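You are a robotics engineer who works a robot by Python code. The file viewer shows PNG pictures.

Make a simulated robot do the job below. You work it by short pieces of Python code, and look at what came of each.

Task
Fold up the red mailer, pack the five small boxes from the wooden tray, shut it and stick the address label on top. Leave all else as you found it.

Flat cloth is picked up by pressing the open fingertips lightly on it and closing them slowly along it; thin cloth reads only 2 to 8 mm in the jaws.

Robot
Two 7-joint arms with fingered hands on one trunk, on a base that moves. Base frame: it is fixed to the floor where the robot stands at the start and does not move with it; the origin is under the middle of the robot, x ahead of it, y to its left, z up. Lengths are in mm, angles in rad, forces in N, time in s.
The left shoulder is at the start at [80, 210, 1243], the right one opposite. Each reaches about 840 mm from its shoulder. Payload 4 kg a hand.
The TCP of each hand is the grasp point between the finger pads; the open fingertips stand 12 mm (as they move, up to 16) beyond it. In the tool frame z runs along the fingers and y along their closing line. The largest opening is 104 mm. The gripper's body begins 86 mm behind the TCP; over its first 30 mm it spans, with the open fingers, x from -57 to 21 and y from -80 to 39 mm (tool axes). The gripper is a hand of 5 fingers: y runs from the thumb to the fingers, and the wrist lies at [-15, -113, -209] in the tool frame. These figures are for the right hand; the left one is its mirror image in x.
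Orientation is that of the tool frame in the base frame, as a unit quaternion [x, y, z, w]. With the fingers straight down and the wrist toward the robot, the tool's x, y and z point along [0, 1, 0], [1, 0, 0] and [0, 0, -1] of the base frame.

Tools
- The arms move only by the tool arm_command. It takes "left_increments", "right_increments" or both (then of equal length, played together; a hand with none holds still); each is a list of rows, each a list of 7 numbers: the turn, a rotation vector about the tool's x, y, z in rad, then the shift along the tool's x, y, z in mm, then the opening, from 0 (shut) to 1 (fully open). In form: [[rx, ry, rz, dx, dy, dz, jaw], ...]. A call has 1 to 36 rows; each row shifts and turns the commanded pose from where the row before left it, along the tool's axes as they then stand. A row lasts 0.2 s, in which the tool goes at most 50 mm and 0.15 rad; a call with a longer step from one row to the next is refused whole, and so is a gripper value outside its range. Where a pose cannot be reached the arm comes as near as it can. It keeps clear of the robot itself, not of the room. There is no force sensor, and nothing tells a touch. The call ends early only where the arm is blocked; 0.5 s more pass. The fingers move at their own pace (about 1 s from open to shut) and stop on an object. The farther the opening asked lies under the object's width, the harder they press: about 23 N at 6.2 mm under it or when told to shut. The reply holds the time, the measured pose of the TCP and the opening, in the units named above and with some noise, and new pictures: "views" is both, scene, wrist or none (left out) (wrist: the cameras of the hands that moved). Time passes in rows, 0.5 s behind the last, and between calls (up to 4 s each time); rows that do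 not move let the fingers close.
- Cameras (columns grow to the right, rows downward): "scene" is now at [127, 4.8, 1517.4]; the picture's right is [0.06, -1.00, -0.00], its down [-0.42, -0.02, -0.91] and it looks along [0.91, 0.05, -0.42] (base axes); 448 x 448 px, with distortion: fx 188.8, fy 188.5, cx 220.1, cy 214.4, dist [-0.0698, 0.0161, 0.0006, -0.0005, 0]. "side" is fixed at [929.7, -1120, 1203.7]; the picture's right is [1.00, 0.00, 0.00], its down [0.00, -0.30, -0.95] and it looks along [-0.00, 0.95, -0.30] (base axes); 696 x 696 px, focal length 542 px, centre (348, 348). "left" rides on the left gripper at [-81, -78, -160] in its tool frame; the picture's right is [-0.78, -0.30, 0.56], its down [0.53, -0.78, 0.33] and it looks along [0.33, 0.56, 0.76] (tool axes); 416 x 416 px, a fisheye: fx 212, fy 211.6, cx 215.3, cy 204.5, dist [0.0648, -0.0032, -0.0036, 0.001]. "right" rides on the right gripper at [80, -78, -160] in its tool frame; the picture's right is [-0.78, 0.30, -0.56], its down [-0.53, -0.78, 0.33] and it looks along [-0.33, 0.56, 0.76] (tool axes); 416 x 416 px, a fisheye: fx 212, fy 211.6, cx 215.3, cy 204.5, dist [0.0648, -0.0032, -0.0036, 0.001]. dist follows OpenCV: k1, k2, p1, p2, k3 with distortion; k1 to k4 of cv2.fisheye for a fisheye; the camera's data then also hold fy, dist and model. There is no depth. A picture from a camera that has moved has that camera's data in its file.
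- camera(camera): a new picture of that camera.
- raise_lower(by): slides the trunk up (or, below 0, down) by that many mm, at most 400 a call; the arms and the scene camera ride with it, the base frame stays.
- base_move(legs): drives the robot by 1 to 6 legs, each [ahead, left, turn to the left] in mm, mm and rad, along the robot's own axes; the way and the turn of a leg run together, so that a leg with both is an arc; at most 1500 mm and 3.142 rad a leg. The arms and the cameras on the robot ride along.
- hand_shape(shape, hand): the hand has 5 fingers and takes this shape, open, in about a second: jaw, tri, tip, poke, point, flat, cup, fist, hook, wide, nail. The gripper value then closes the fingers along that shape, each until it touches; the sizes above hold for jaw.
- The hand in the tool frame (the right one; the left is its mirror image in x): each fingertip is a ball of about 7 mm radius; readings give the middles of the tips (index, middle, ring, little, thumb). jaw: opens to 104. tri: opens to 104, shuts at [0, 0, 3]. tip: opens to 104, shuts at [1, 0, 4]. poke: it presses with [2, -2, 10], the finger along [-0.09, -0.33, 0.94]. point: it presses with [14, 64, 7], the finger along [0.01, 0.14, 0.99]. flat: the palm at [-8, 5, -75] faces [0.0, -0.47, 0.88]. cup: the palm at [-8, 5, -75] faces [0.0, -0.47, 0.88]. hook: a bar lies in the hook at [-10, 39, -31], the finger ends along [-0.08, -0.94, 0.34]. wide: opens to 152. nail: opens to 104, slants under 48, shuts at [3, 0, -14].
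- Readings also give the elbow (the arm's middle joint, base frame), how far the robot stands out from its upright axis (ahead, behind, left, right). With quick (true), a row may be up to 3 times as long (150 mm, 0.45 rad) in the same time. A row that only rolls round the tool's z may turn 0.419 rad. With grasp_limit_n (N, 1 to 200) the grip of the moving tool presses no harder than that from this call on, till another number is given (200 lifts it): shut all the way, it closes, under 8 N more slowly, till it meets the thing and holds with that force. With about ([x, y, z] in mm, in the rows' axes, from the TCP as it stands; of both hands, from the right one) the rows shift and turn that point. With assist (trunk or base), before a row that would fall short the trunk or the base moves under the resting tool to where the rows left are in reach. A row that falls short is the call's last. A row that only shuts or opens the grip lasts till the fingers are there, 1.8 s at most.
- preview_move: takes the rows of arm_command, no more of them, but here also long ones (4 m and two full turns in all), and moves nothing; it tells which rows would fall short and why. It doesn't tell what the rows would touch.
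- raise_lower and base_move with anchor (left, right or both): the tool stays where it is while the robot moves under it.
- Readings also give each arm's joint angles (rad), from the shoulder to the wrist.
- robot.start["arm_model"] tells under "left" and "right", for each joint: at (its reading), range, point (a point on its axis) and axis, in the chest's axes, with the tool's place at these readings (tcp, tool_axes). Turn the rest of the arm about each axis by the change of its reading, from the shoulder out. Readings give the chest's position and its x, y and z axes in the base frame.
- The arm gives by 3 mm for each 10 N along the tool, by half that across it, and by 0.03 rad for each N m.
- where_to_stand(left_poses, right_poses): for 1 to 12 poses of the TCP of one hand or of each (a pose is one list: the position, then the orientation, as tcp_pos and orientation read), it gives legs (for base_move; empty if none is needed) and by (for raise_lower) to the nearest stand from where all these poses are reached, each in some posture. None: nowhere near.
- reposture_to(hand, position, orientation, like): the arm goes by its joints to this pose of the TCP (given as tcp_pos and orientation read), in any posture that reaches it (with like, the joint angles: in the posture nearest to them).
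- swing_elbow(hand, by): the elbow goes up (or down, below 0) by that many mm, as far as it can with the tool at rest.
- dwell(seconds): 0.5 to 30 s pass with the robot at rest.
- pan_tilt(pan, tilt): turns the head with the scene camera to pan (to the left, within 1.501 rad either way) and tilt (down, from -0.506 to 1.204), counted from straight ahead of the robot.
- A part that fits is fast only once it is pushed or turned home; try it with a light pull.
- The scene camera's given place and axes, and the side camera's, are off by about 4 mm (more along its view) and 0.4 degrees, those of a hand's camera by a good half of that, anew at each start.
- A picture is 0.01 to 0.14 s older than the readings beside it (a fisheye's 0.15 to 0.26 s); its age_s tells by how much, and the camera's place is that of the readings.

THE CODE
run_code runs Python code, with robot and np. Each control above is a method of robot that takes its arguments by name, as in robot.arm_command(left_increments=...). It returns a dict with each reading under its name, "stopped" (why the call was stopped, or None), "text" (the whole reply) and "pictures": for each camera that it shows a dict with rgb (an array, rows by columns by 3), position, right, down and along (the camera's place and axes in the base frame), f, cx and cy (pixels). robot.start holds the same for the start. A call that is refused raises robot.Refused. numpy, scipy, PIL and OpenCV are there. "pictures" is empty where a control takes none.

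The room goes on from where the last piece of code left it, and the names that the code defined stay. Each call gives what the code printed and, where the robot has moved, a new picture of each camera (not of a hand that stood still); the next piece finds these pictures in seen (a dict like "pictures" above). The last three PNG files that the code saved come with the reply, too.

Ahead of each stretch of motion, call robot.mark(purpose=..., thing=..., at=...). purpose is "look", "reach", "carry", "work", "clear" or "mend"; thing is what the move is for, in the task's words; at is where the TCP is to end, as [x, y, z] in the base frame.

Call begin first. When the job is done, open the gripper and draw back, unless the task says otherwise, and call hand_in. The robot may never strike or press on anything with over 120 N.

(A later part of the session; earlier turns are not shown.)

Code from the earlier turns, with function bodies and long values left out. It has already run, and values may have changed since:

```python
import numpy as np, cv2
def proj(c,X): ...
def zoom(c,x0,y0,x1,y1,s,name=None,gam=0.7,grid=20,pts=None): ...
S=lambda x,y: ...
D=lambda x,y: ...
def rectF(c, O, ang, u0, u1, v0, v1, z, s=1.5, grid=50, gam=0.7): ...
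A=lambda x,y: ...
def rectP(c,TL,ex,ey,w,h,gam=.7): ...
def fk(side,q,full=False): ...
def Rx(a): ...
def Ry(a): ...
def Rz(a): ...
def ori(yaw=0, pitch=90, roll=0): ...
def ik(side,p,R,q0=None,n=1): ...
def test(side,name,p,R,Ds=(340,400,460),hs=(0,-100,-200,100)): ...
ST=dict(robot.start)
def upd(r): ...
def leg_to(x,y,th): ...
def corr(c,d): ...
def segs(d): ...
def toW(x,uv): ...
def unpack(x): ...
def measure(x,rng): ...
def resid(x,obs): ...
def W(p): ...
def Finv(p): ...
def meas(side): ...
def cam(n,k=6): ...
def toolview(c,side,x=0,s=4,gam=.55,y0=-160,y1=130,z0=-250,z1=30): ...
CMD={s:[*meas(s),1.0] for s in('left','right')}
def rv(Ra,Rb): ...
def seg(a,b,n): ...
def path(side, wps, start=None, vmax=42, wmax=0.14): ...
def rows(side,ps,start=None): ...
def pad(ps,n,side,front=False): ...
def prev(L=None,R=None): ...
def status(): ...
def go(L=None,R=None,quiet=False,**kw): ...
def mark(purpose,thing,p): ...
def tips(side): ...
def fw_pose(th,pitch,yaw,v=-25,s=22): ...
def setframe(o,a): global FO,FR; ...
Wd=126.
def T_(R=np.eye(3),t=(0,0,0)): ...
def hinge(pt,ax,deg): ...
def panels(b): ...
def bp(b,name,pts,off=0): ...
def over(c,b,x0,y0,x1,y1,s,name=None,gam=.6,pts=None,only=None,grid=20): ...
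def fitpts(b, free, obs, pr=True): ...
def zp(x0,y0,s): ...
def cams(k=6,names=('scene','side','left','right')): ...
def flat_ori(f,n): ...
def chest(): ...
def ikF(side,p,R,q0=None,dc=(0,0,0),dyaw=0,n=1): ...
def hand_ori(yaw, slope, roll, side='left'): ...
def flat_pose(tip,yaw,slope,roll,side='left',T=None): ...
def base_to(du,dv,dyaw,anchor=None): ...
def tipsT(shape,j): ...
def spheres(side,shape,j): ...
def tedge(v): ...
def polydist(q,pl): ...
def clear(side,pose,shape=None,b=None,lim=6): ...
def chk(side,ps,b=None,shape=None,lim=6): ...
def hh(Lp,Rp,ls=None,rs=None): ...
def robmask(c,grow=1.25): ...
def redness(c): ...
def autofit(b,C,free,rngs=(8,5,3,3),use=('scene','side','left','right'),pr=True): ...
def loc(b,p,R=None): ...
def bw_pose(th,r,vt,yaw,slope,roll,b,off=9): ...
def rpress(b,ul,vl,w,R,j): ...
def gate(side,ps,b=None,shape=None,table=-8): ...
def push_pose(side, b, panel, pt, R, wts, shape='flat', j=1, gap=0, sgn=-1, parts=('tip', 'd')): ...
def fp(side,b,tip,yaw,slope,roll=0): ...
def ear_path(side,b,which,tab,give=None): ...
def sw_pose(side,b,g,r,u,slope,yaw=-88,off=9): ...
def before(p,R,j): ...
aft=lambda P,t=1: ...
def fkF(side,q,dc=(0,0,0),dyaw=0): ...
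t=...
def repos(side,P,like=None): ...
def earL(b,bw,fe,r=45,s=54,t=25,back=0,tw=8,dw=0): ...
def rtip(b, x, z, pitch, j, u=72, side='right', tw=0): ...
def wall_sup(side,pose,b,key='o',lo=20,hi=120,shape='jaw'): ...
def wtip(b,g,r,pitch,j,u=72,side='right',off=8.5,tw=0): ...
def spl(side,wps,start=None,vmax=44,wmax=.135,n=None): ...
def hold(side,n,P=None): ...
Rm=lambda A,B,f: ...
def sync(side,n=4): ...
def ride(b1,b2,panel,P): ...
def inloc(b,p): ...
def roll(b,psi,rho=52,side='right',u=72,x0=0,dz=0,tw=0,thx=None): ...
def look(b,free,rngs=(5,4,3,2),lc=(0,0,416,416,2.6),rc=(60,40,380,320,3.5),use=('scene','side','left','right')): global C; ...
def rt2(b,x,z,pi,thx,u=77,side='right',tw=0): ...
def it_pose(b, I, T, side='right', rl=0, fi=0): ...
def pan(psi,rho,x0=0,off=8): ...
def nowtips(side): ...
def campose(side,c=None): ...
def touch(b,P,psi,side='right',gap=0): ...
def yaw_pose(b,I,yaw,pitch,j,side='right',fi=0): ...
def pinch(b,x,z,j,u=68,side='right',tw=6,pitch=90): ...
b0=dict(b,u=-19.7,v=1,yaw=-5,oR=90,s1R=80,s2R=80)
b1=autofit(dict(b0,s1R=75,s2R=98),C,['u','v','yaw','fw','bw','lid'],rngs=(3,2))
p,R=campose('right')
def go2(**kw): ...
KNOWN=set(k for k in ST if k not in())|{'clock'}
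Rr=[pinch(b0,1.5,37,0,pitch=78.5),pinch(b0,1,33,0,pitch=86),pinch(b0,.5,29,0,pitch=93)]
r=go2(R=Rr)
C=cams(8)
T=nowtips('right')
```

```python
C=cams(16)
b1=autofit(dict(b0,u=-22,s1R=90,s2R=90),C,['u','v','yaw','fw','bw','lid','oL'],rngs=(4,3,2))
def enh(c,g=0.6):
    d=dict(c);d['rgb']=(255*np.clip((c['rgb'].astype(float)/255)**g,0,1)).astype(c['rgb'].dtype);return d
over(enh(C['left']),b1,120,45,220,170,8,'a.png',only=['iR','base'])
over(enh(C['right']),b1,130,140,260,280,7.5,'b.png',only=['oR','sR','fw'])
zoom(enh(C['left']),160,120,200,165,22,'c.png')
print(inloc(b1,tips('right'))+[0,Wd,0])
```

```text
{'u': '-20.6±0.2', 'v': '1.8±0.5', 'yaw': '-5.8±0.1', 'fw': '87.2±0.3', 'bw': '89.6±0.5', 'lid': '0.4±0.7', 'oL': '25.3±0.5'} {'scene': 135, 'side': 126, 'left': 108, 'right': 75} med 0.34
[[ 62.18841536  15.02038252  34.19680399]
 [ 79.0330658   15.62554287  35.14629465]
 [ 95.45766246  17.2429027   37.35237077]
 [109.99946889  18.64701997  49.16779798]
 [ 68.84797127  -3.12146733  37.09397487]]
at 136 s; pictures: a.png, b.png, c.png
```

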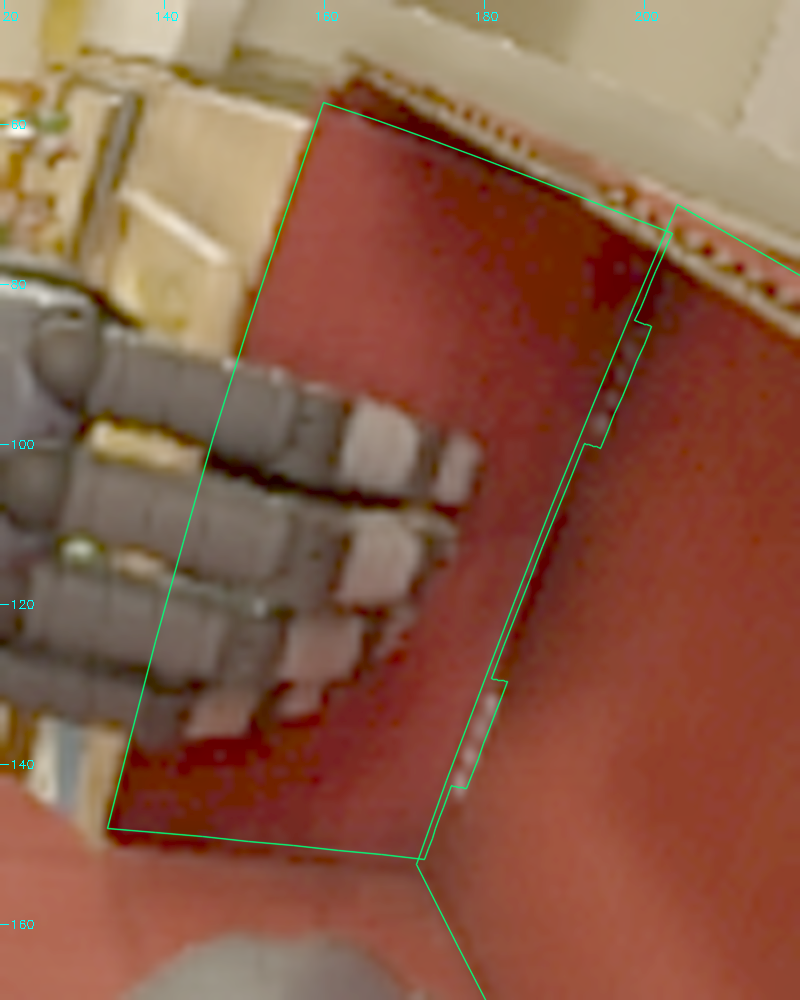

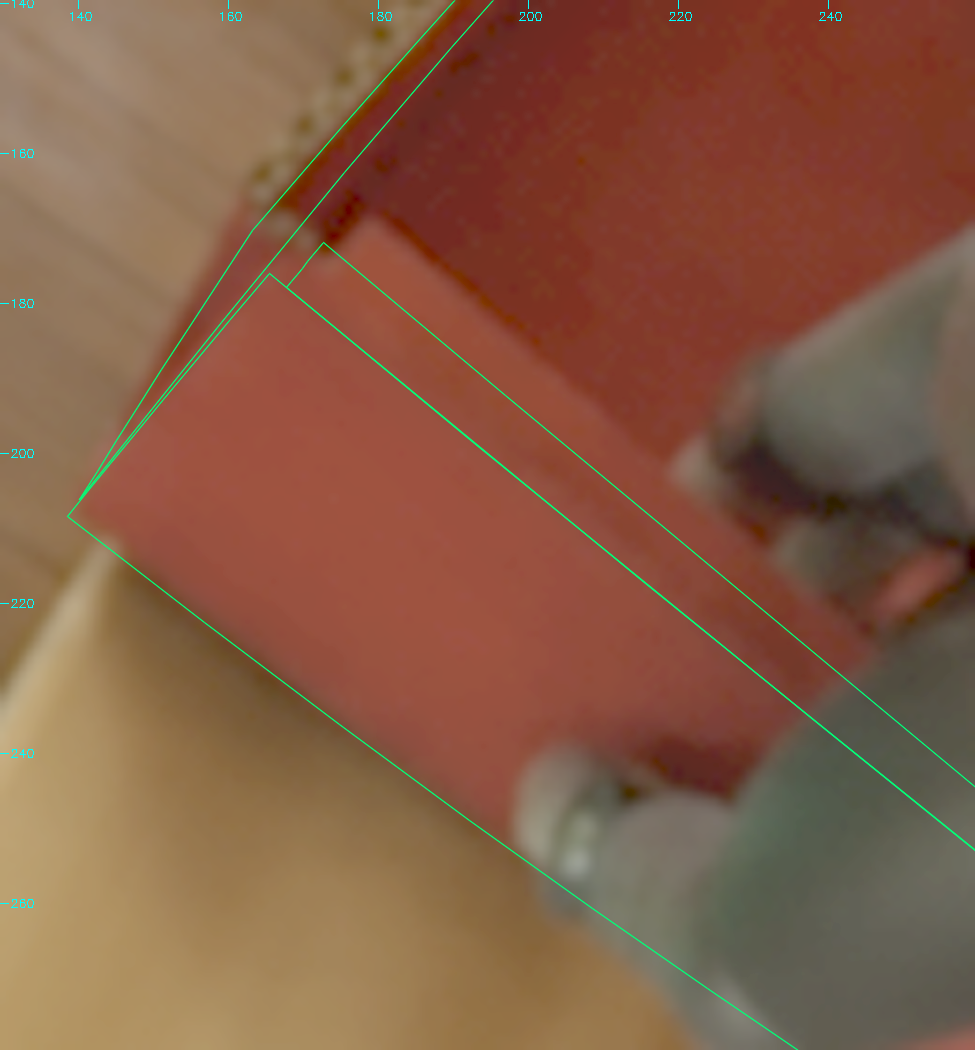

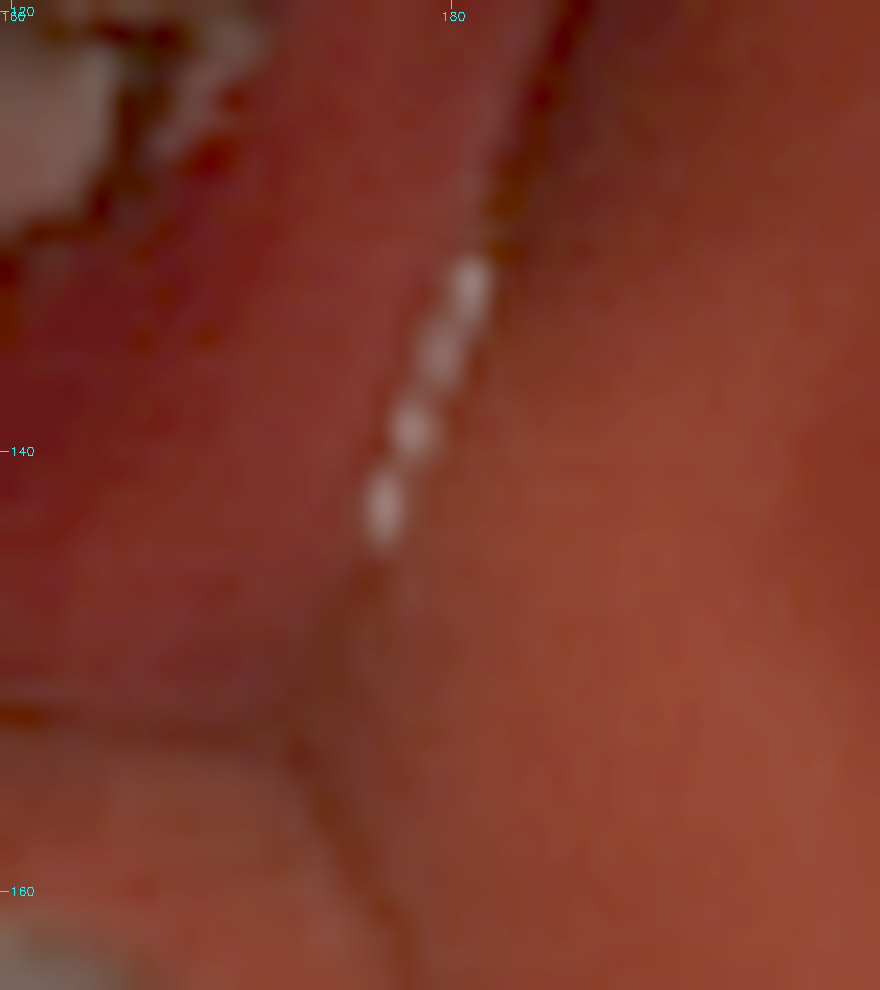

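```python
b0=dict(b1,u=-21,v=2.5,yaw=-5.8,oR=90,s1R=90,s2R=90,oL=25,feL=77,beL=85,s1L=6,s2L=0)
print(inloc(b0,bp(b0,'iL',[(80,285)])).round())
def lw(b,g,r,pitch,j,yaw,u=70,off=8.5):
    t=np.radians(g);return yaw_pose(b,(u,-(r*np.cos(t)+off*np.sin(t)),1.5+r*np.sin(t)-off*np.cos(t)),yaw,pitch,j,'left')
cl=CMD['left']
def chain(side,ps,show=True):
    q=np.array(ST[side+'_joint angles'])
    for p in ps:
        q,e,el,wr=ikF(side,p[0],p[1],q)
        if show: print(p[0].round(),round(p[2],2),q.round(2),round(e,1),el.round())
    return q
for yw,pi in((55,36),):
    pre=lw(b0,22,178,pi,.15,yw)
    up=(cl[0]+[-3,0,55],cl[1],.4)
    La=[(cl[0],cl[1],.4)]+spl('left',[up,((70,215,118),Rm(cl[1],pre[1],.45),.3),((pre[0][0],pre[0][1]+4,92),Rm(cl[1],pre[1],.85),.15),pre],start=(cl[0],cl[1],.4))
    Lb=spl('left',[lw(b0,23,145,pi,.15,yw),lw(b0,35,142,39,.2,60),lw(b0,50,138,46,.3,70),lw(b0,65,135,53,.4,80),lw(b0,80,132,58,.48,88),lw(b0,92,131,60,.55,90)],start=La[-1],vmax=30)
    chk('left',La,b0,lim=12);chk('left',Lb,None,lim=12)
    chain('left',La+Lb)
    prev(L=La+Lb)
```

```text
[[ 80. 266.  76.]]
[ 98. 112.  45.] 0.4 [ 1.37  1.32 -2.07  1.66  2.02 -0.74 -2.03] 0.0 [-193.  361.  372.]
[ 96. 112.  89.] 0.4 [ 1.39  1.42 -2.01  1.76  2.05 -0.78 -1.96] 0.0 [-199.  367.  401.]
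[ 91. 119. 106.] 0.38 [ 1.46  1.4  -1.96  1.74  2.15 -0.86 -2.  ] 0.0 [-221.  368.  394.]
[ 83. 144. 113.] 0.36 [ 1.56  1.34 -1.92  1.65  2.26 -1.   -2.1 ] 0.0 [-250.  365.  377.]
[ 75. 178. 116.] 0.33 [ 1.63  1.3  -1.89  1.52  2.37 -1.16 -2.18] 0.0 [-269.  360.  364.]
[ 70. 210. 118.] 0.3 [ 1.64  1.26 -1.86  1.36  2.47 -1.32 -2.22] 0.0 [-275.  356.  351.]
[ 71. 240. 116.] 0.27 [ 1.62  1.22 -1.83  1.16  2.55 -1.46 -2.24] 0.0 [-266.  353.  339.]
[ 74. 274. 110.] 0.22 [ 1.54  1.17 -1.79  0.9   2.63 -1.62 -2.26] 0.0 [-246.  349.  325.]
[ 77. 299. 100.] 0.18 [ 1.43  1.12 -1.76  0.61  2.7  -1.78 -2.27] 0.0 [-217.  342.  310.]
[ 78. 305.  86.] 0.15 [ 1.33  1.05 -1.72  0.38  2.76 -1.9  -2.26] 0.0 [-192.  329.  291.]
[ 78. 301.  51.] 0.15 [ 1.23  0.95 -1.69  0.15  2.83 -1.98 -2.27] 9.7 [-170.  309.  266.]
[ 75. 276.  41.] 0.15 [ 1.23  0.91 -1.7   0.18  2.83 -1.96 -2.29] 0.0 [-172.  303.  258.]
[ 74. 260.  57.] 0.19 [ 1.36  0.96 -1.76  0.46  2.77 -1.84 -2.22] 0.0 [-201.  317.  269.]
[ 73. 248.  76.] 0.24 [ 1.4   1.03 -1.79  0.62  2.72 -1.78 -2.17] 0.0 [-208.  329.  287.]
[ 72. 236.  88.] 0.3 [ 1.39  1.09 -1.82  0.73  2.68 -1.75 -2.13] 0.0 [-204.  338.  303.]
[ 72. 222.  99.] 0.36 [ 1.37  1.15 -1.83  0.82  2.64 -1.72 -2.1 ] 0.0 [-198.  345.  319.]
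[ 72. 206. 108.] 0.41 [ 1.34  1.2  -1.85  0.91  2.6  -1.69 -2.08] 0.0 [-188.  349.  335.]
[ 72. 183. 116.] 0.47 [ 1.3   1.24 -1.86  1.01  2.56 -1.66 -2.05] 0.0 [-176.  352.  348.]
[ 71. 156. 118.] 0.55 [ 1.29  1.26 -1.87  1.13  2.53 -1.58 -2.  ] 0.0 [-173.  353.  354.]
left hand would fall short: row 11 (row 11: joint 5, 6 at its end (1 is at the shoulder); short by 9.0 mm and 0.035 rad; another posture of the arm reaches the last pose; with assist the robot looks for a place from which the rows are in reach)
left fingertips at the last pose, as now bent (base frame): [[664.0, 193.0, 918.0], [682.0, 197.0, 917.0], [697.0, 204.0, 920.0], [712.0, 212.0, 931.0], [669.0, 206.0, 913.0]]
at 136 s; pictures: scene, side
```

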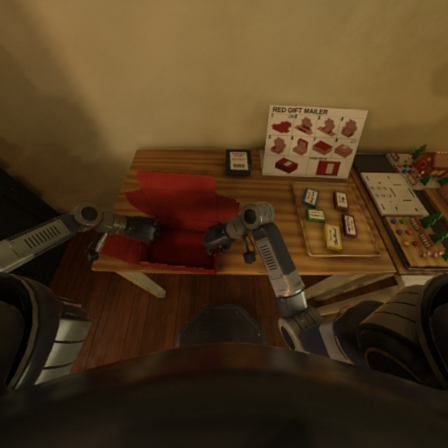

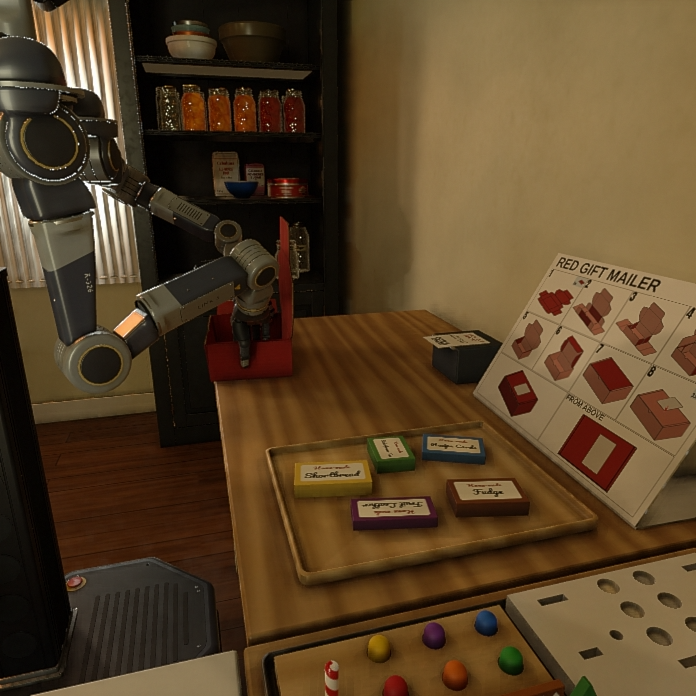

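```python
yw,pi=46,38
pre=lw(b0,22,176,pi,.15,yw,u=28)
up=(cl[0]+[-3,0,55],cl[1],.4)
La=[(cl[0],cl[1],.4)]+spl('left',[up,((60,205,118),Rm(cl[1],pre[1],.45),.3),((pre[0][0]+2,pre[0][1]-2,100),Rm(cl[1],pre[1],.85),.15),pre],start=(cl[0],cl[1],.4))
def liftL(b,start,g0=23):
    return spl('left',[lw(b,g0,144,pi,.15,yw,u=34),lw(b,g0+12,141,41,.2,54,u=38),lw(b,50,138,46,.3,66,u=44),lw(b,65,135,53,.4,78,u=50),lw(b,80,132,58,.48,88,u=55),lw(b,92,131,60,.55,92,u=58)],start=start,vmax=30)
Lb=liftL(b0,La[-1])
chk('left',La,b0,lim=14);chk('left',Lb,None,lim=14)
chain('left',La+Lb)
for p in Lb: print(wall_sup('left',p,b0,lo=22)[0],end=' ')
print(robot.preview_move(left_increments=rows('left',La+Lb))['text'])
```

```text
left 0 [ 98. 112.  45.] {'beL': ('thtip', 13)}
[ 98. 112.  45.] 0.4 [ 1.37  1.32 -2.07  1.66  2.02 -0.74 -2.03] 0.0 [-193.  361.  372.]
[ 96. 112.  87.] 0.4 [ 1.39  1.41 -2.01  1.75  2.05 -0.78 -1.97] 0.0 [-199.  367.  399.]
[ 92. 116. 105.] 0.38 [ 1.46  1.41 -1.97  1.76  2.13 -0.83 -1.98] 0.0 [-219.  368.  397.]
[ 84. 134. 111.] 0.36 [ 1.56  1.35 -1.94  1.71  2.22 -0.93 -2.06] 0.0 [-249.  366.  381.]
[ 75. 160. 116.] 0.34 [ 1.65  1.31 -1.91  1.63  2.32 -1.04 -2.13] 0.0 [-276.  360.  367.]
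[ 65. 188. 118.] 0.32 [ 1.71  1.27 -1.89  1.52  2.4  -1.16 -2.18] 0.0 [-294.  354.  355.]
[ 58. 213. 118.] 0.29 [ 1.75  1.23 -1.88  1.41  2.48 -1.27 -2.2 ] 0.0 [-304.  348.  344.]
[ 50. 244. 116.] 0.25 [ 1.76  1.19 -1.86  1.26  2.56 -1.39 -2.22] 0.0 [-307.  343.  333.]
[ 43. 275. 111.] 0.21 [ 1.75  1.16 -1.84  1.08  2.63 -1.52 -2.22] 0.0 [-302.  340.  323.]
[ 37. 297. 105.] 0.17 [ 1.72  1.11 -1.82  0.91  2.69 -1.62 -2.21] 0.0 [-294.  336.  310.]
[ 35. 303.  90.] 0.15 [ 1.7   1.05 -1.82  0.79  2.74 -1.68 -2.19] 0.0 [-287.  329.  293.]
[ 34. 304.  50.] 0.15 [ 1.61  0.94 -1.8   0.54  2.78 -1.77 -2.23] 0.0 [-262.  315.  266.]
[ 36. 276.  41.] 0.15 [ 1.67  0.91 -1.83  0.67  2.75 -1.68 -2.23] 0.0 [-278.  307.  258.]
[ 39. 262.  60.] 0.19 [ 1.66  0.97 -1.85  0.77  2.72 -1.66 -2.18] 0.0 [-274.  319.  274.]
[ 42. 249.  77.] 0.25 [ 1.61  1.04 -1.86  0.84  2.69 -1.67 -2.14] 0.0 [-263.  331.  291.]
[ 45. 237.  90.] 0.3 [ 1.55  1.09 -1.87  0.88  2.67 -1.68 -2.12] 0.0 [-246.  341.  306.]
[ 49. 223. 100.] 0.36 [ 1.49  1.15 -1.87  0.95  2.63 -1.67 -2.09] 0.0 [-231.  348.  322.]
[ 53. 207. 109.] 0.42 [ 1.43  1.2  -1.88  1.    2.59 -1.66 -2.07] 0.0 [-213.  353.  337.]
[ 57. 186. 116.] 0.47 [ 1.36  1.25 -1.88  1.07  2.56 -1.65 -2.05] 0.0 [-193.  355.  349.]
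[ 60. 157. 118.] 0.55 [ 1.3   1.27 -1.88  1.14  2.53 -1.6  -2.02] 0.0 [-176.  354.  356.]
27.0 36.0 24.0 22.0 22.0 22.0 22.0 22.0 every row is in reach
left fingertips at the last pose, as now bent (base frame): [[654.0, 191.0, 918.0], [671.0, 194.0, 917.0], [686.0, 201.0, 920.0], [701.0, 208.0, 930.0], [659.0, 204.0, 913.0]]
at 136 s; pictures: scene, side
```

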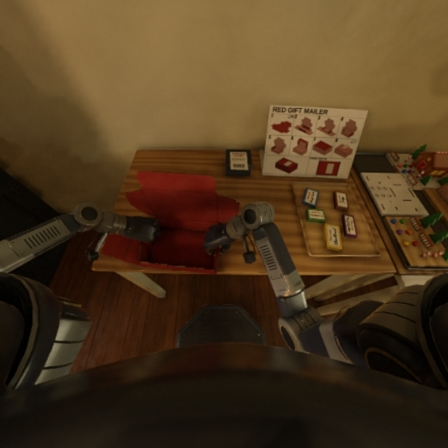

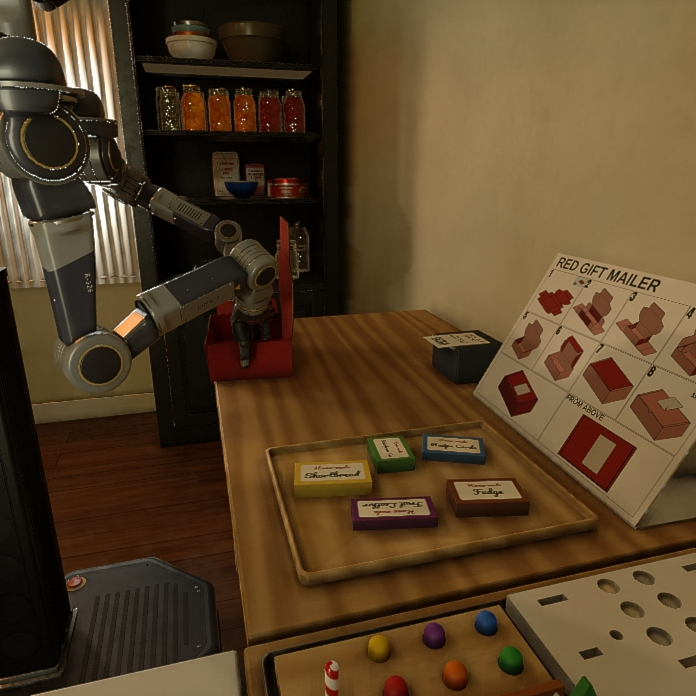

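```python
Rr=hold('right',1)+[pinch(b0,2.5,32.5,0,pitch=92)]
Rr[-1]=(CMD['right'][0]+[0,2,3.5],CMD['right'][1],0.0)
gate('left',La,table=10)
mark('reach','red mailer left side wall',La[-1][0])
r=go2(L=La,R=Rr)
b=look(dict(b0,beL=78),['u','v','yaw','fw','bw','lid','oL'],lc=(100,60,380,340,4),rc=(100,40,360,300,4))
```

```text
t 141.1
left p [ 33.  305.   52.2] err [-0.6  1.2  1.9] rot [0.4 0.3 0.2] w 15.0 jaw q [1.62, 0.871, -1.527, 0.546, 2.519, -1.805, -2.166] el [-264.  296.  248.]
right p [  37.  -126.4   37.2] err [-0.1  1.6  4.7] rot [-0.3 -0.   0.1] w 12.3 jaw q [-0.548, 0.168, 0.171, 1.71, 0.531, -1.632, -1.11] el [-207. -333.  139.]
{'u': '-20.8±0.4', 'v': '2.5±0.5', 'yaw': '-5.9±0.1', 'fw': '87.7±0.5', 'bw': '85.8±0.5', 'lid': '2.2±0.7', 'oL': '25.0±0.4'} {'scene': 158, 'side': 122, 'left': 153, 'right': 87} med 0.42
at 141 s; pictures: scene, left, side, a.png, b.png, c.png
```

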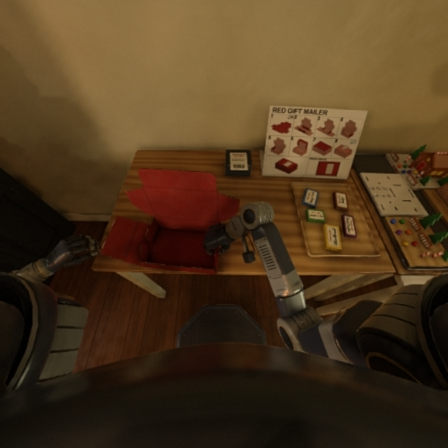

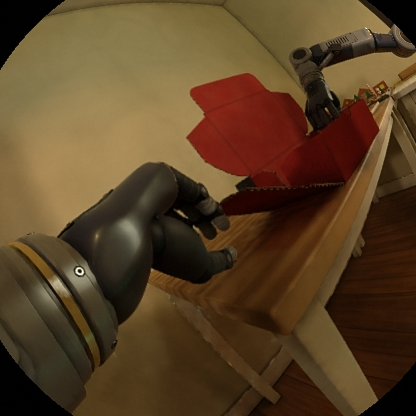

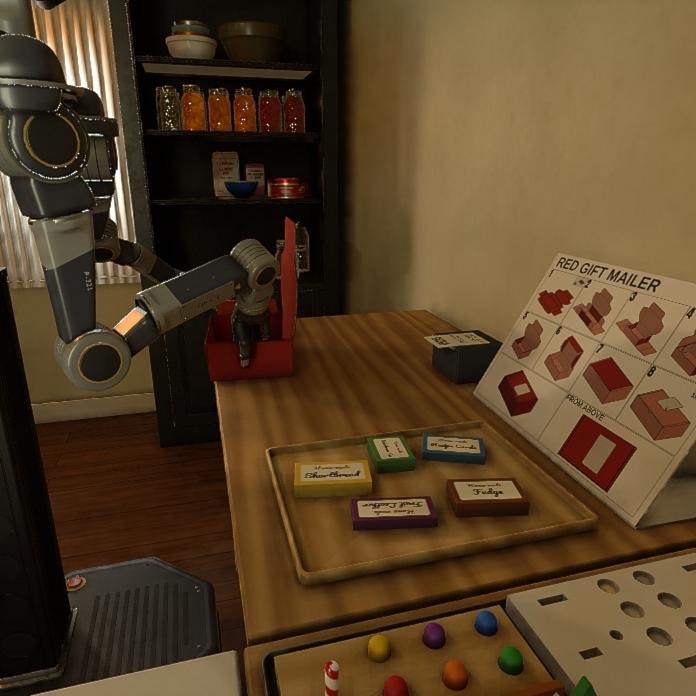

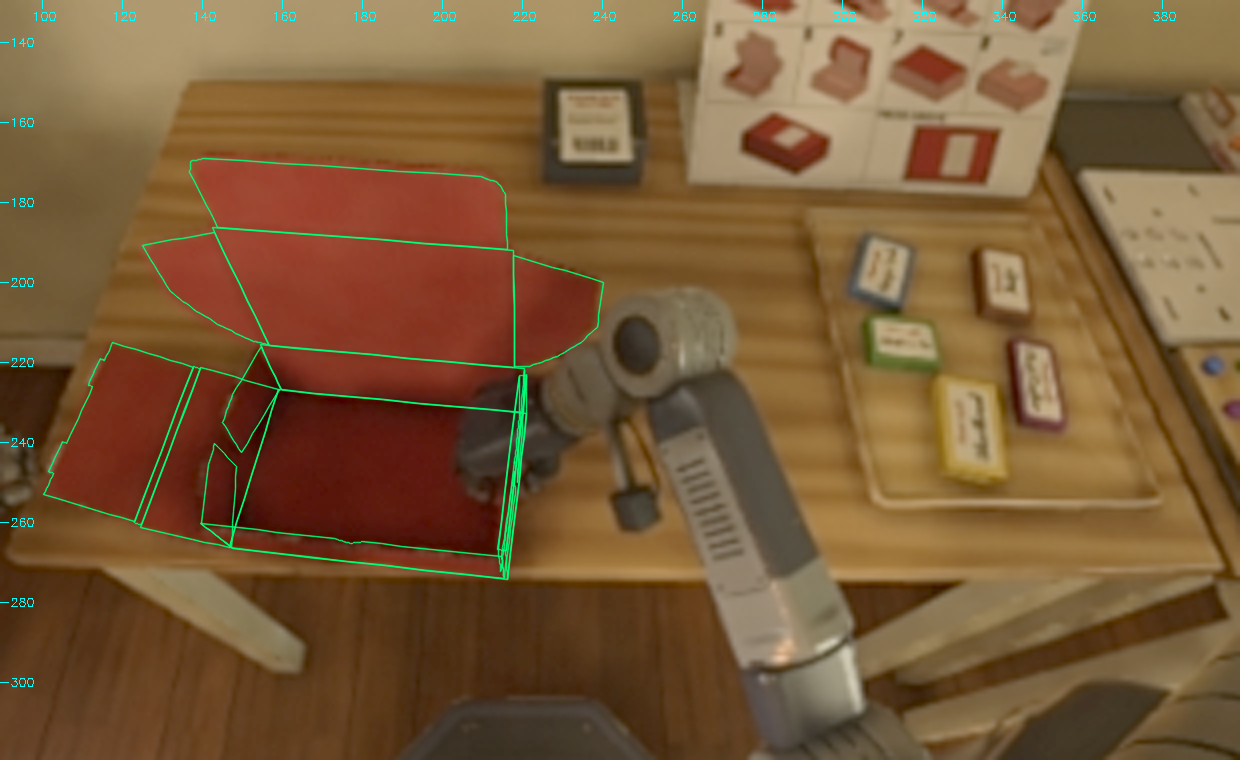

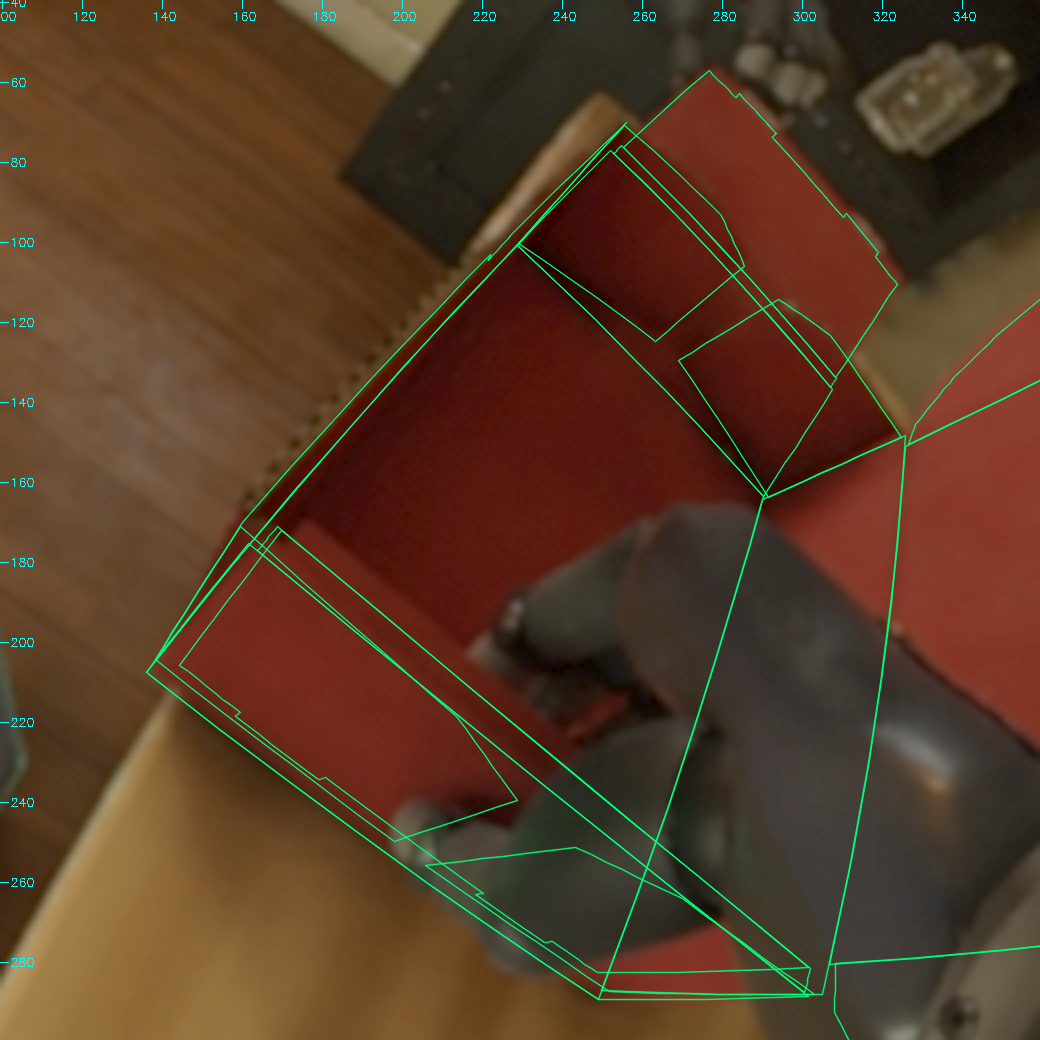

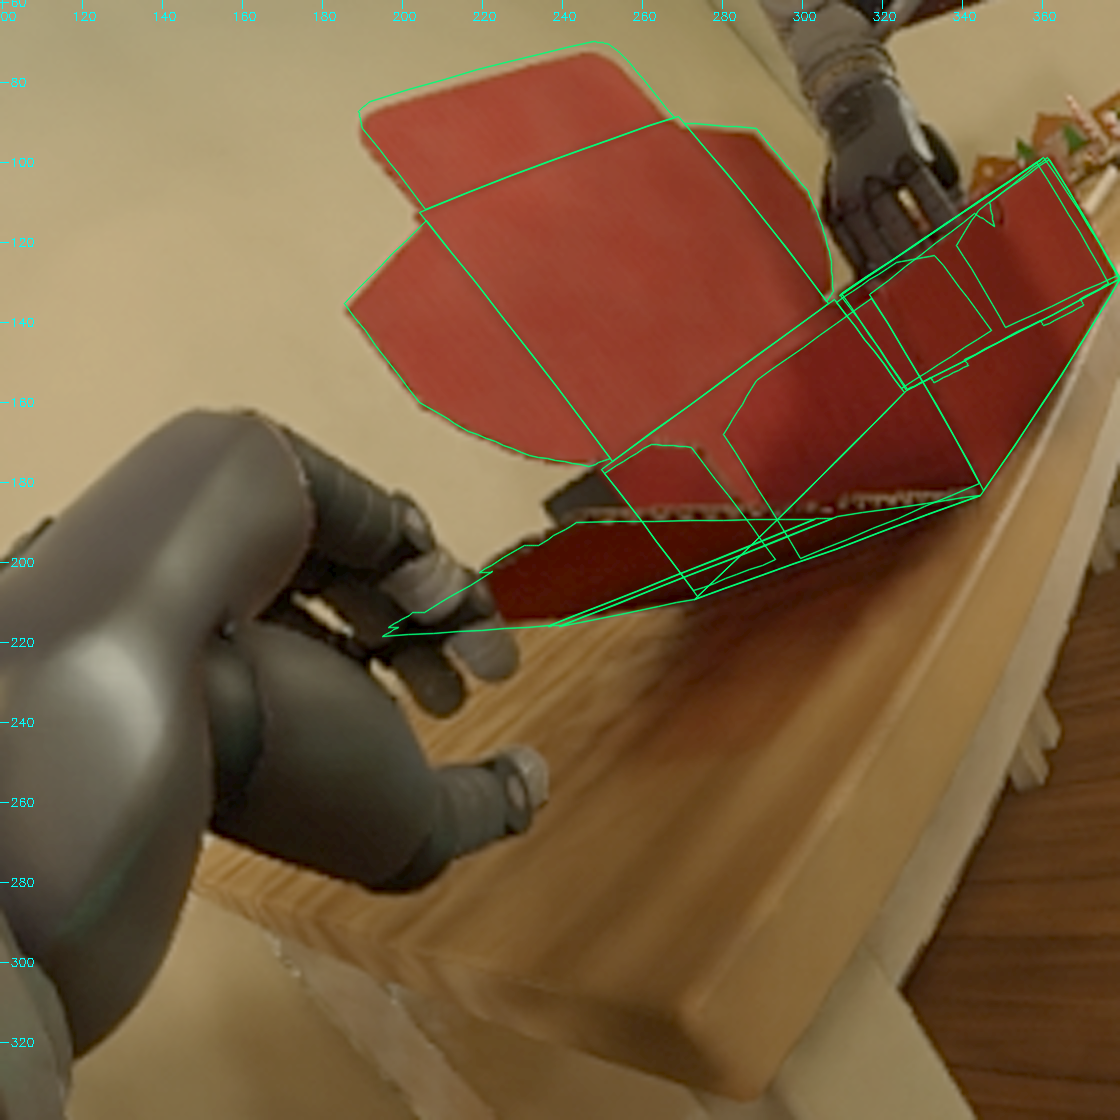

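```python
b0=dict(b)
Lb=spl('left',[lw(b0,24,146,pi,.15,yw,u=34),lw(b0,36,141,41,.2,54,u=38),lw(b0,50,138,46,.3,66,u=44),lw(b0,65,135,53,.4,78,u=50),lw(b0,80,132,58,.48,88,u=55),lw(b0,94,131,60,.55,92,u=58)],vmax=30)
gate('left',Lb,table=10)
mark('work','red mailer left side wall',Lb[-1][0])
r=go2(L=Lb)
b=look(dict(b0,beL=90,feL=90,oL=88,s1L=10,s2L=10),['u','v','yaw','fw','bw','lid','oL'],lc=(100,60,380,340,4),rc=(180,30,380,230,5))
```

```text
t 143.3
left p [ 62.7 153.3 119.1] err [2.3 1.  1. ] rot [ 0.1 -0.  -0.3] w 58.1 jaw q [1.339, 1.115, -1.648, 1.161, 2.288, -1.698, -1.888] el [-190.  335.  311.]
right p [  37.1 -126.4   37.1] err [-0.   1.5  4.6] rot [-0.3  0.1  0.1] w 12.3 jaw q [-0.548, 0.168, 0.171, 1.714, 0.531, -1.635, -1.108] el [-207. -332.  142.]
{'u': '-22.7±0.4', 'v': '2.7±0.5', 'yaw': '-6.1±0.1', 'fw': '89.4±0.4', 'bw': '84.9±0.6', 'lid': '0.0±0.8', 'oL': '89.1±0.5'} {'scene': 149, 'side': 113, 'left': 145, 'right': 82} med 0.44
at 143 s; pictures: scene, left, side, a.png, b.png, c.png
```

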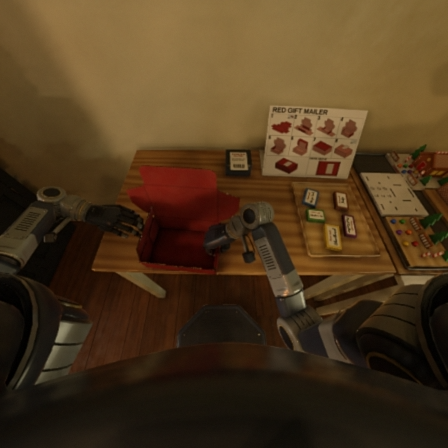

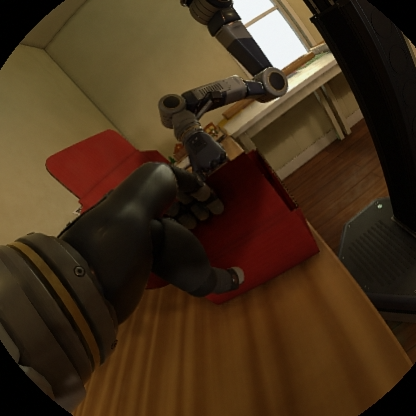

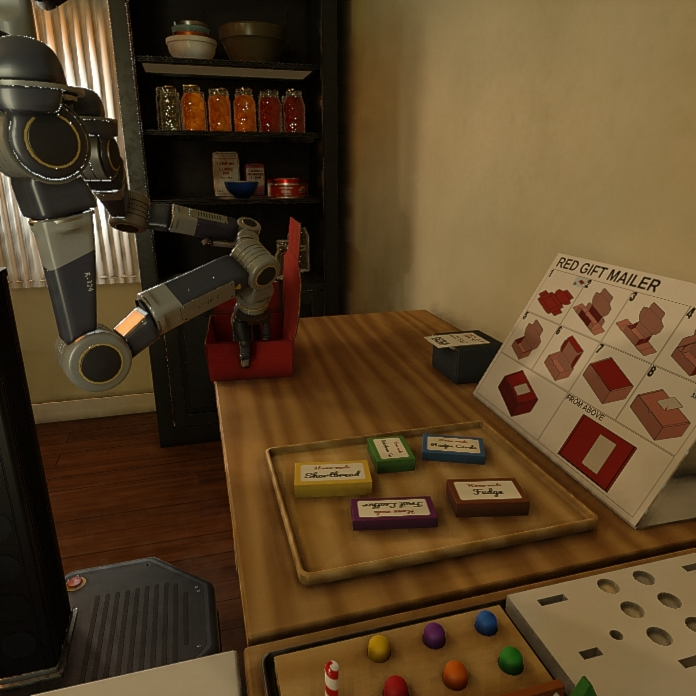

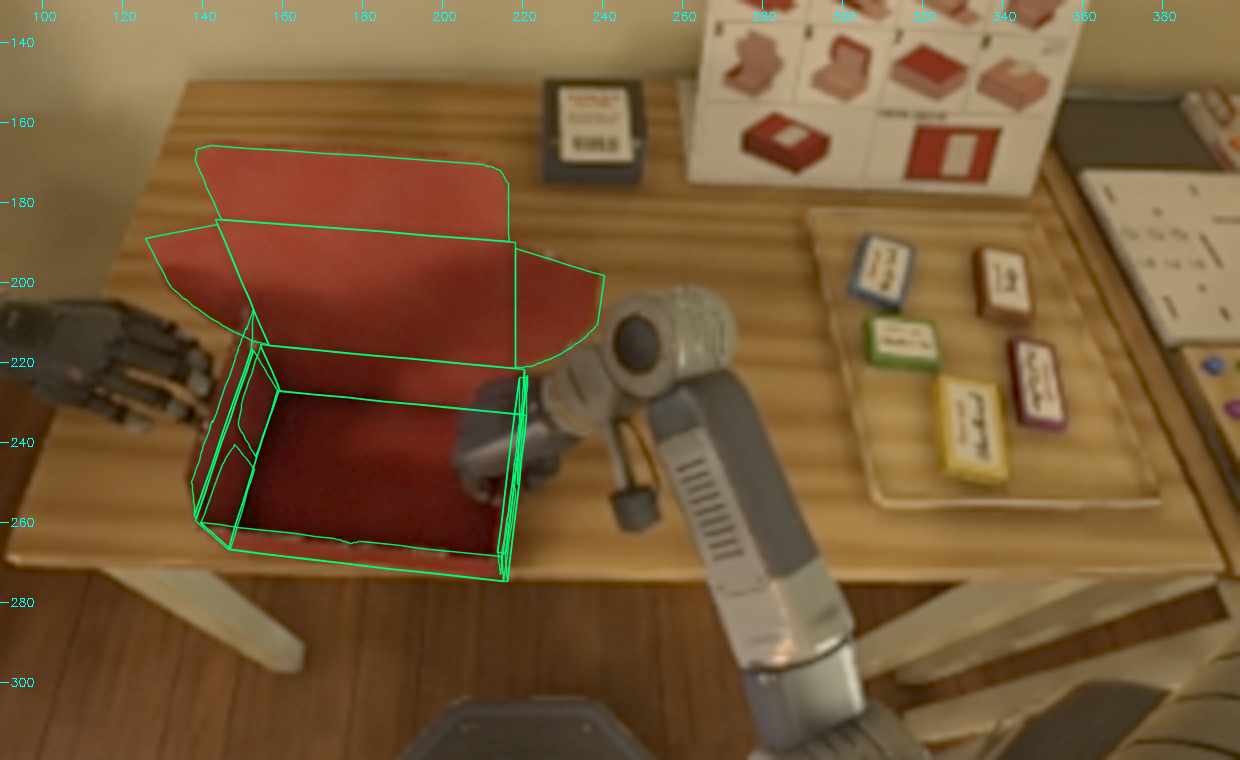

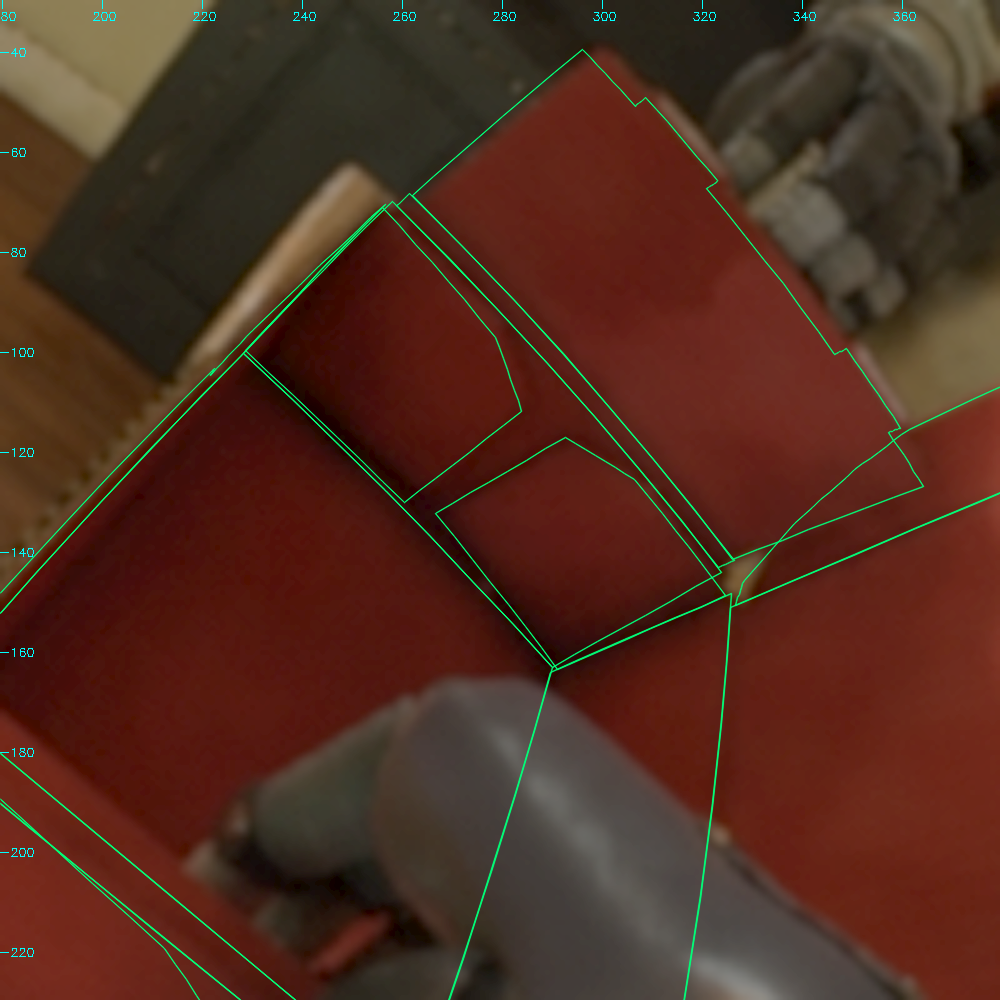

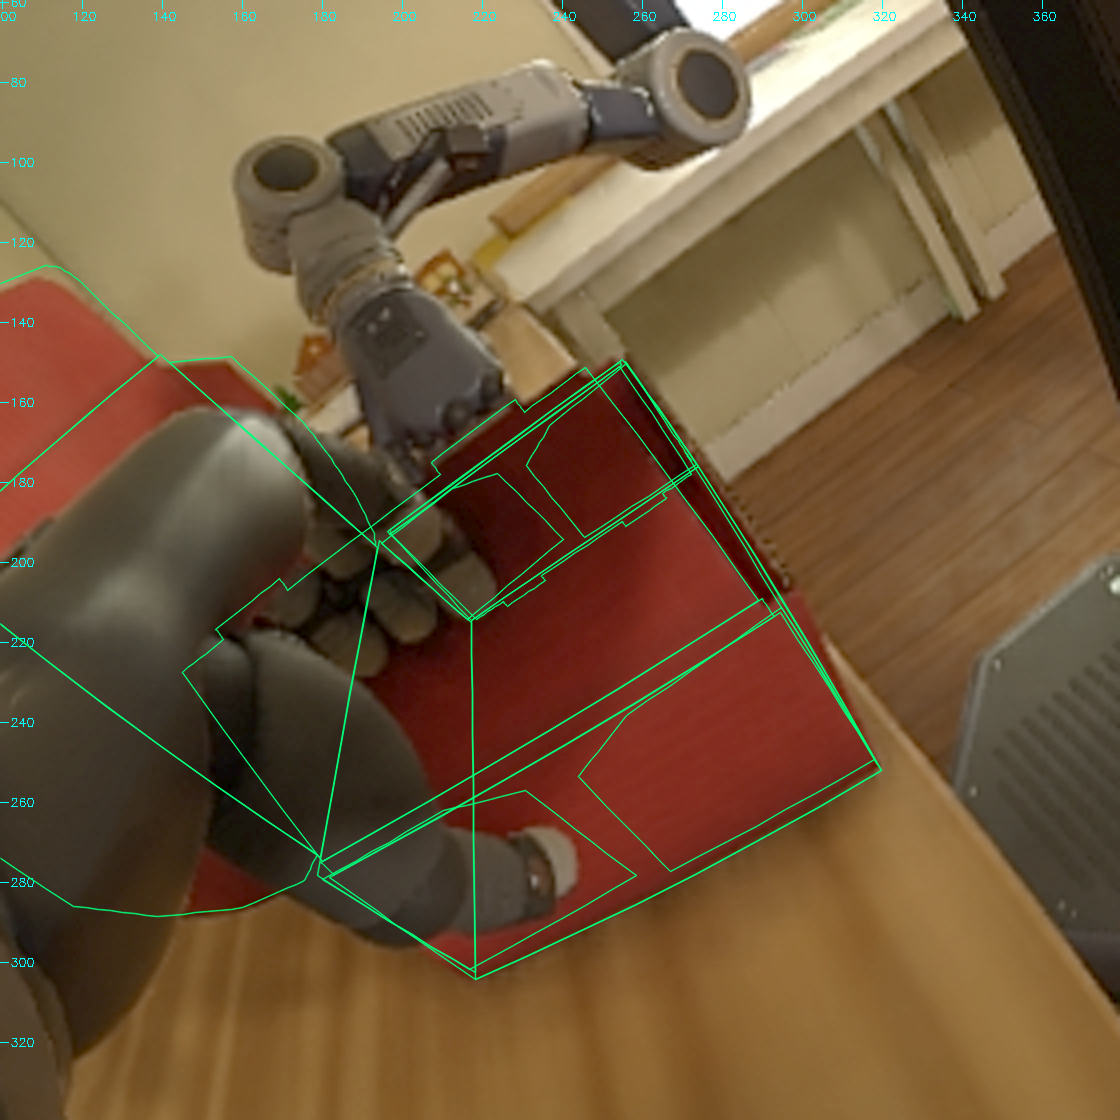

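```python
b0=dict(b,u=-21.8,v=2.6,yaw=-6,fw=88,bw=85.5,oL=90)
Ls=[]
for psi,pt,j in((30,64,.58),(50,69,.6),(70,75,.62),(90,82,.64),(111,89,.66)):
    x,z=pan(psi,51);Ls.append(touch(b0,yaw_pose(b0,(60,x,z),94,pt,j,'left'),psi,'left'))
La=spl('left',Ls,vmax=17)
Lb=[pinch(b0,10,62,.58,side='left',pitch=92),pinch(b0,10,52,.47,side='left',pitch=94),pinch(b0,9,42,.38,side='left',pitch=96)]
Lp=La+Lb
for p in Lp: 
    T=inloc(b0,p[0]+(tipsT('jaw',p[2])*[-1,1,1])@p[1].T);T[:,1]=Wd-T[:,1]
    print(p[0].round(),round(p[2],2),T[[0,1,2,4]].round().astype(int).tolist(),{k:v for k,v in clear('left',p,'jaw',dict(b0,s1L=53,s2L=53),6).items() if k!='iL'},hh(p,CMD['right']))
gate('left',Lp,table=8)
t=robot.preview_move(left_increments=rows('left',Lp))['text'];print(t)
assert 'every row' in t
mark('work','red mailer left inner wall',Lp[-1][0])
r=go2(L=Lp)
b=look(dict(b0,s1L=75,s2L=75),['u','v','yaw','fw','bw','lid'],lc=(100,60,380,340,4),rc=(200,50,360,210,6))
T=inloc(b,nowtips('left'));T[:,1]=Wd-T[:,1];print(T.round(1))
```

```text
Traceback (most recent call last):
  File "code101", line 10, in <module>
    print(p[0].round(),round(p[2],2),T[[0,1,2,4]].round().astype(int).tolist(),{k:v for k,v in clear('left',p,'jaw',dict(b0,s1L=53,s2L=53),6).items() if k!='iL'},hh(p,CMD['right']))
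                                                                                                                                                                  ~~^^^^^^^^^^^^^^^^
  File "code25", line 48, in hh
    n=max(len(Lp),len(Rp));Lp=pad(Lp,n,'left');Rp=pad(Rp,n,'right');best=(1e9,)
                              ~~~^^^^^^^^^^^^^
  File "code10", line 25, in pad
    return ps+[ps[-1]]*(n-len(ps))
           ~~^~~~~~~~~~~~~~~~~~~~~
TypeError: can only concatenate tuple (not "list") to tuple
at 143 s; pictures: none, as the robot has not moved
```

```python
for p in Lp: 
    T=inloc(b0,p[0]+(tipsT('jaw',p[2])*[-1,1,1])@p[1].T);T[:,1]=Wd-T[:,1]
    print(p[0].round(),round(p[2],2),T[[0,1,2,4]].round().astype(int).tolist(),{k:v for k,v in clear('left',p,'jaw',dict(b0,s1L=53,s2L=53),6).items() if k!='iL'})
print(hh(Lp,hold('right',1)))
gate('left',Lp,table=8)
t=robot.preview_move(left_increments=rows('left',Lp))['text'];print(t)
assert 'every row' in t
mark('work','red mailer left inner wall',Lp[-1][0])
r=go2(L=Lp)
b=look(dict(b0,s1L=75,s2L=75),['u','v','yaw','fw','bw','lid'],lc=(100,60,380,340,4),rc=(200,50,360,210,6))
T=inloc(b,nowtips('left'));T[:,1]=Wd-T[:,1];print(T.round(1))
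```

```text
[ 61. 137. 123.] 0.58 [[60, 18, 137], [77, 19, 136], [93, 19, 140], [70, -49, 104]] {}
[ 60. 122. 117.] 0.6 [[60, 34, 128], [77, 36, 127], [93, 36, 131], [71, -37, 100]] {}
[ 59. 111. 105.] 0.62 [[60, 48, 112], [77, 49, 112], [93, 50, 116], [71, -28, 92]] {}
[ 58. 105.  90.] 0.64 [[60, 55, 93], [77, 57, 92], [93, 58, 96], [72, -24, 82]] {}
[ 58. 105.  74.] 0.66 [[60, 56, 71], [77, 58, 71], [93, 59, 74], [72, -27, 71]] {}
[ 58. 111.  62.] 0.58 [[58, 46, 57], [75, 48, 57], [91, 51, 60], [72, -28, 61]] {}
[ 58. 111.  52.] 0.47 [[59, 40, 46], [76, 42, 46], [92, 45, 50], [71, -22, 52]] {}
[ 58. 112.  42.] 0.38 [[59, 34, 36], [76, 36, 35], [92, 39, 39], [71, -19, 42]] {}
hand-hand (122, 4, 'f1d', 'f1p')
None
every row is in reach
left fingertips at the last pose, as now bent (base frame): [[668.0, 118.0, 835.0], [685.0, 115.0, 836.0], [702.0, 120.0, 839.0], [717.0, 118.0, 851.0], [669.0, 189.0, 844.0]]
t 145.4
left p [ 61.5 114.9  43. ] err [3.5 3.1 1. ] rot [ 0.4 -0.1 -0.1] w 32.5 jaw q [1.236, 1.227, -1.895, 1.585, 1.763, -1.185, -1.508] el [-157.  341.  345.]
right p [  37.1 -126.4   37. ] err [-0.   1.5  4.5] rot [-0.3 -0.   0.1] w 12.2 jaw q [-0.548, 0.168, 0.171, 1.71, 0.531, -1.632, -1.11] el [-208. -333.  144.]
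{'u': '-20.8±0.5', 'v': '3.5±0.5', 'yaw': '-5.8±0.1', 'fw': '88.0±0.5', 'bw': '84.5±0.6', 'lid': '2.1±0.8'} {'scene': 142, 'side': 128, 'left': 75, 'right': 92} med 0.56
[[ 61.9  28.7  37. ]
 [ 78.6  32.   39. ]
 [ 95.6  33.2  41. ]
 [110.   38.1  52. ]
 [ 69.5  -5.4  45. ]]
at 145 s; pictures: scene, left, side, a.png, b.png, c.png
```

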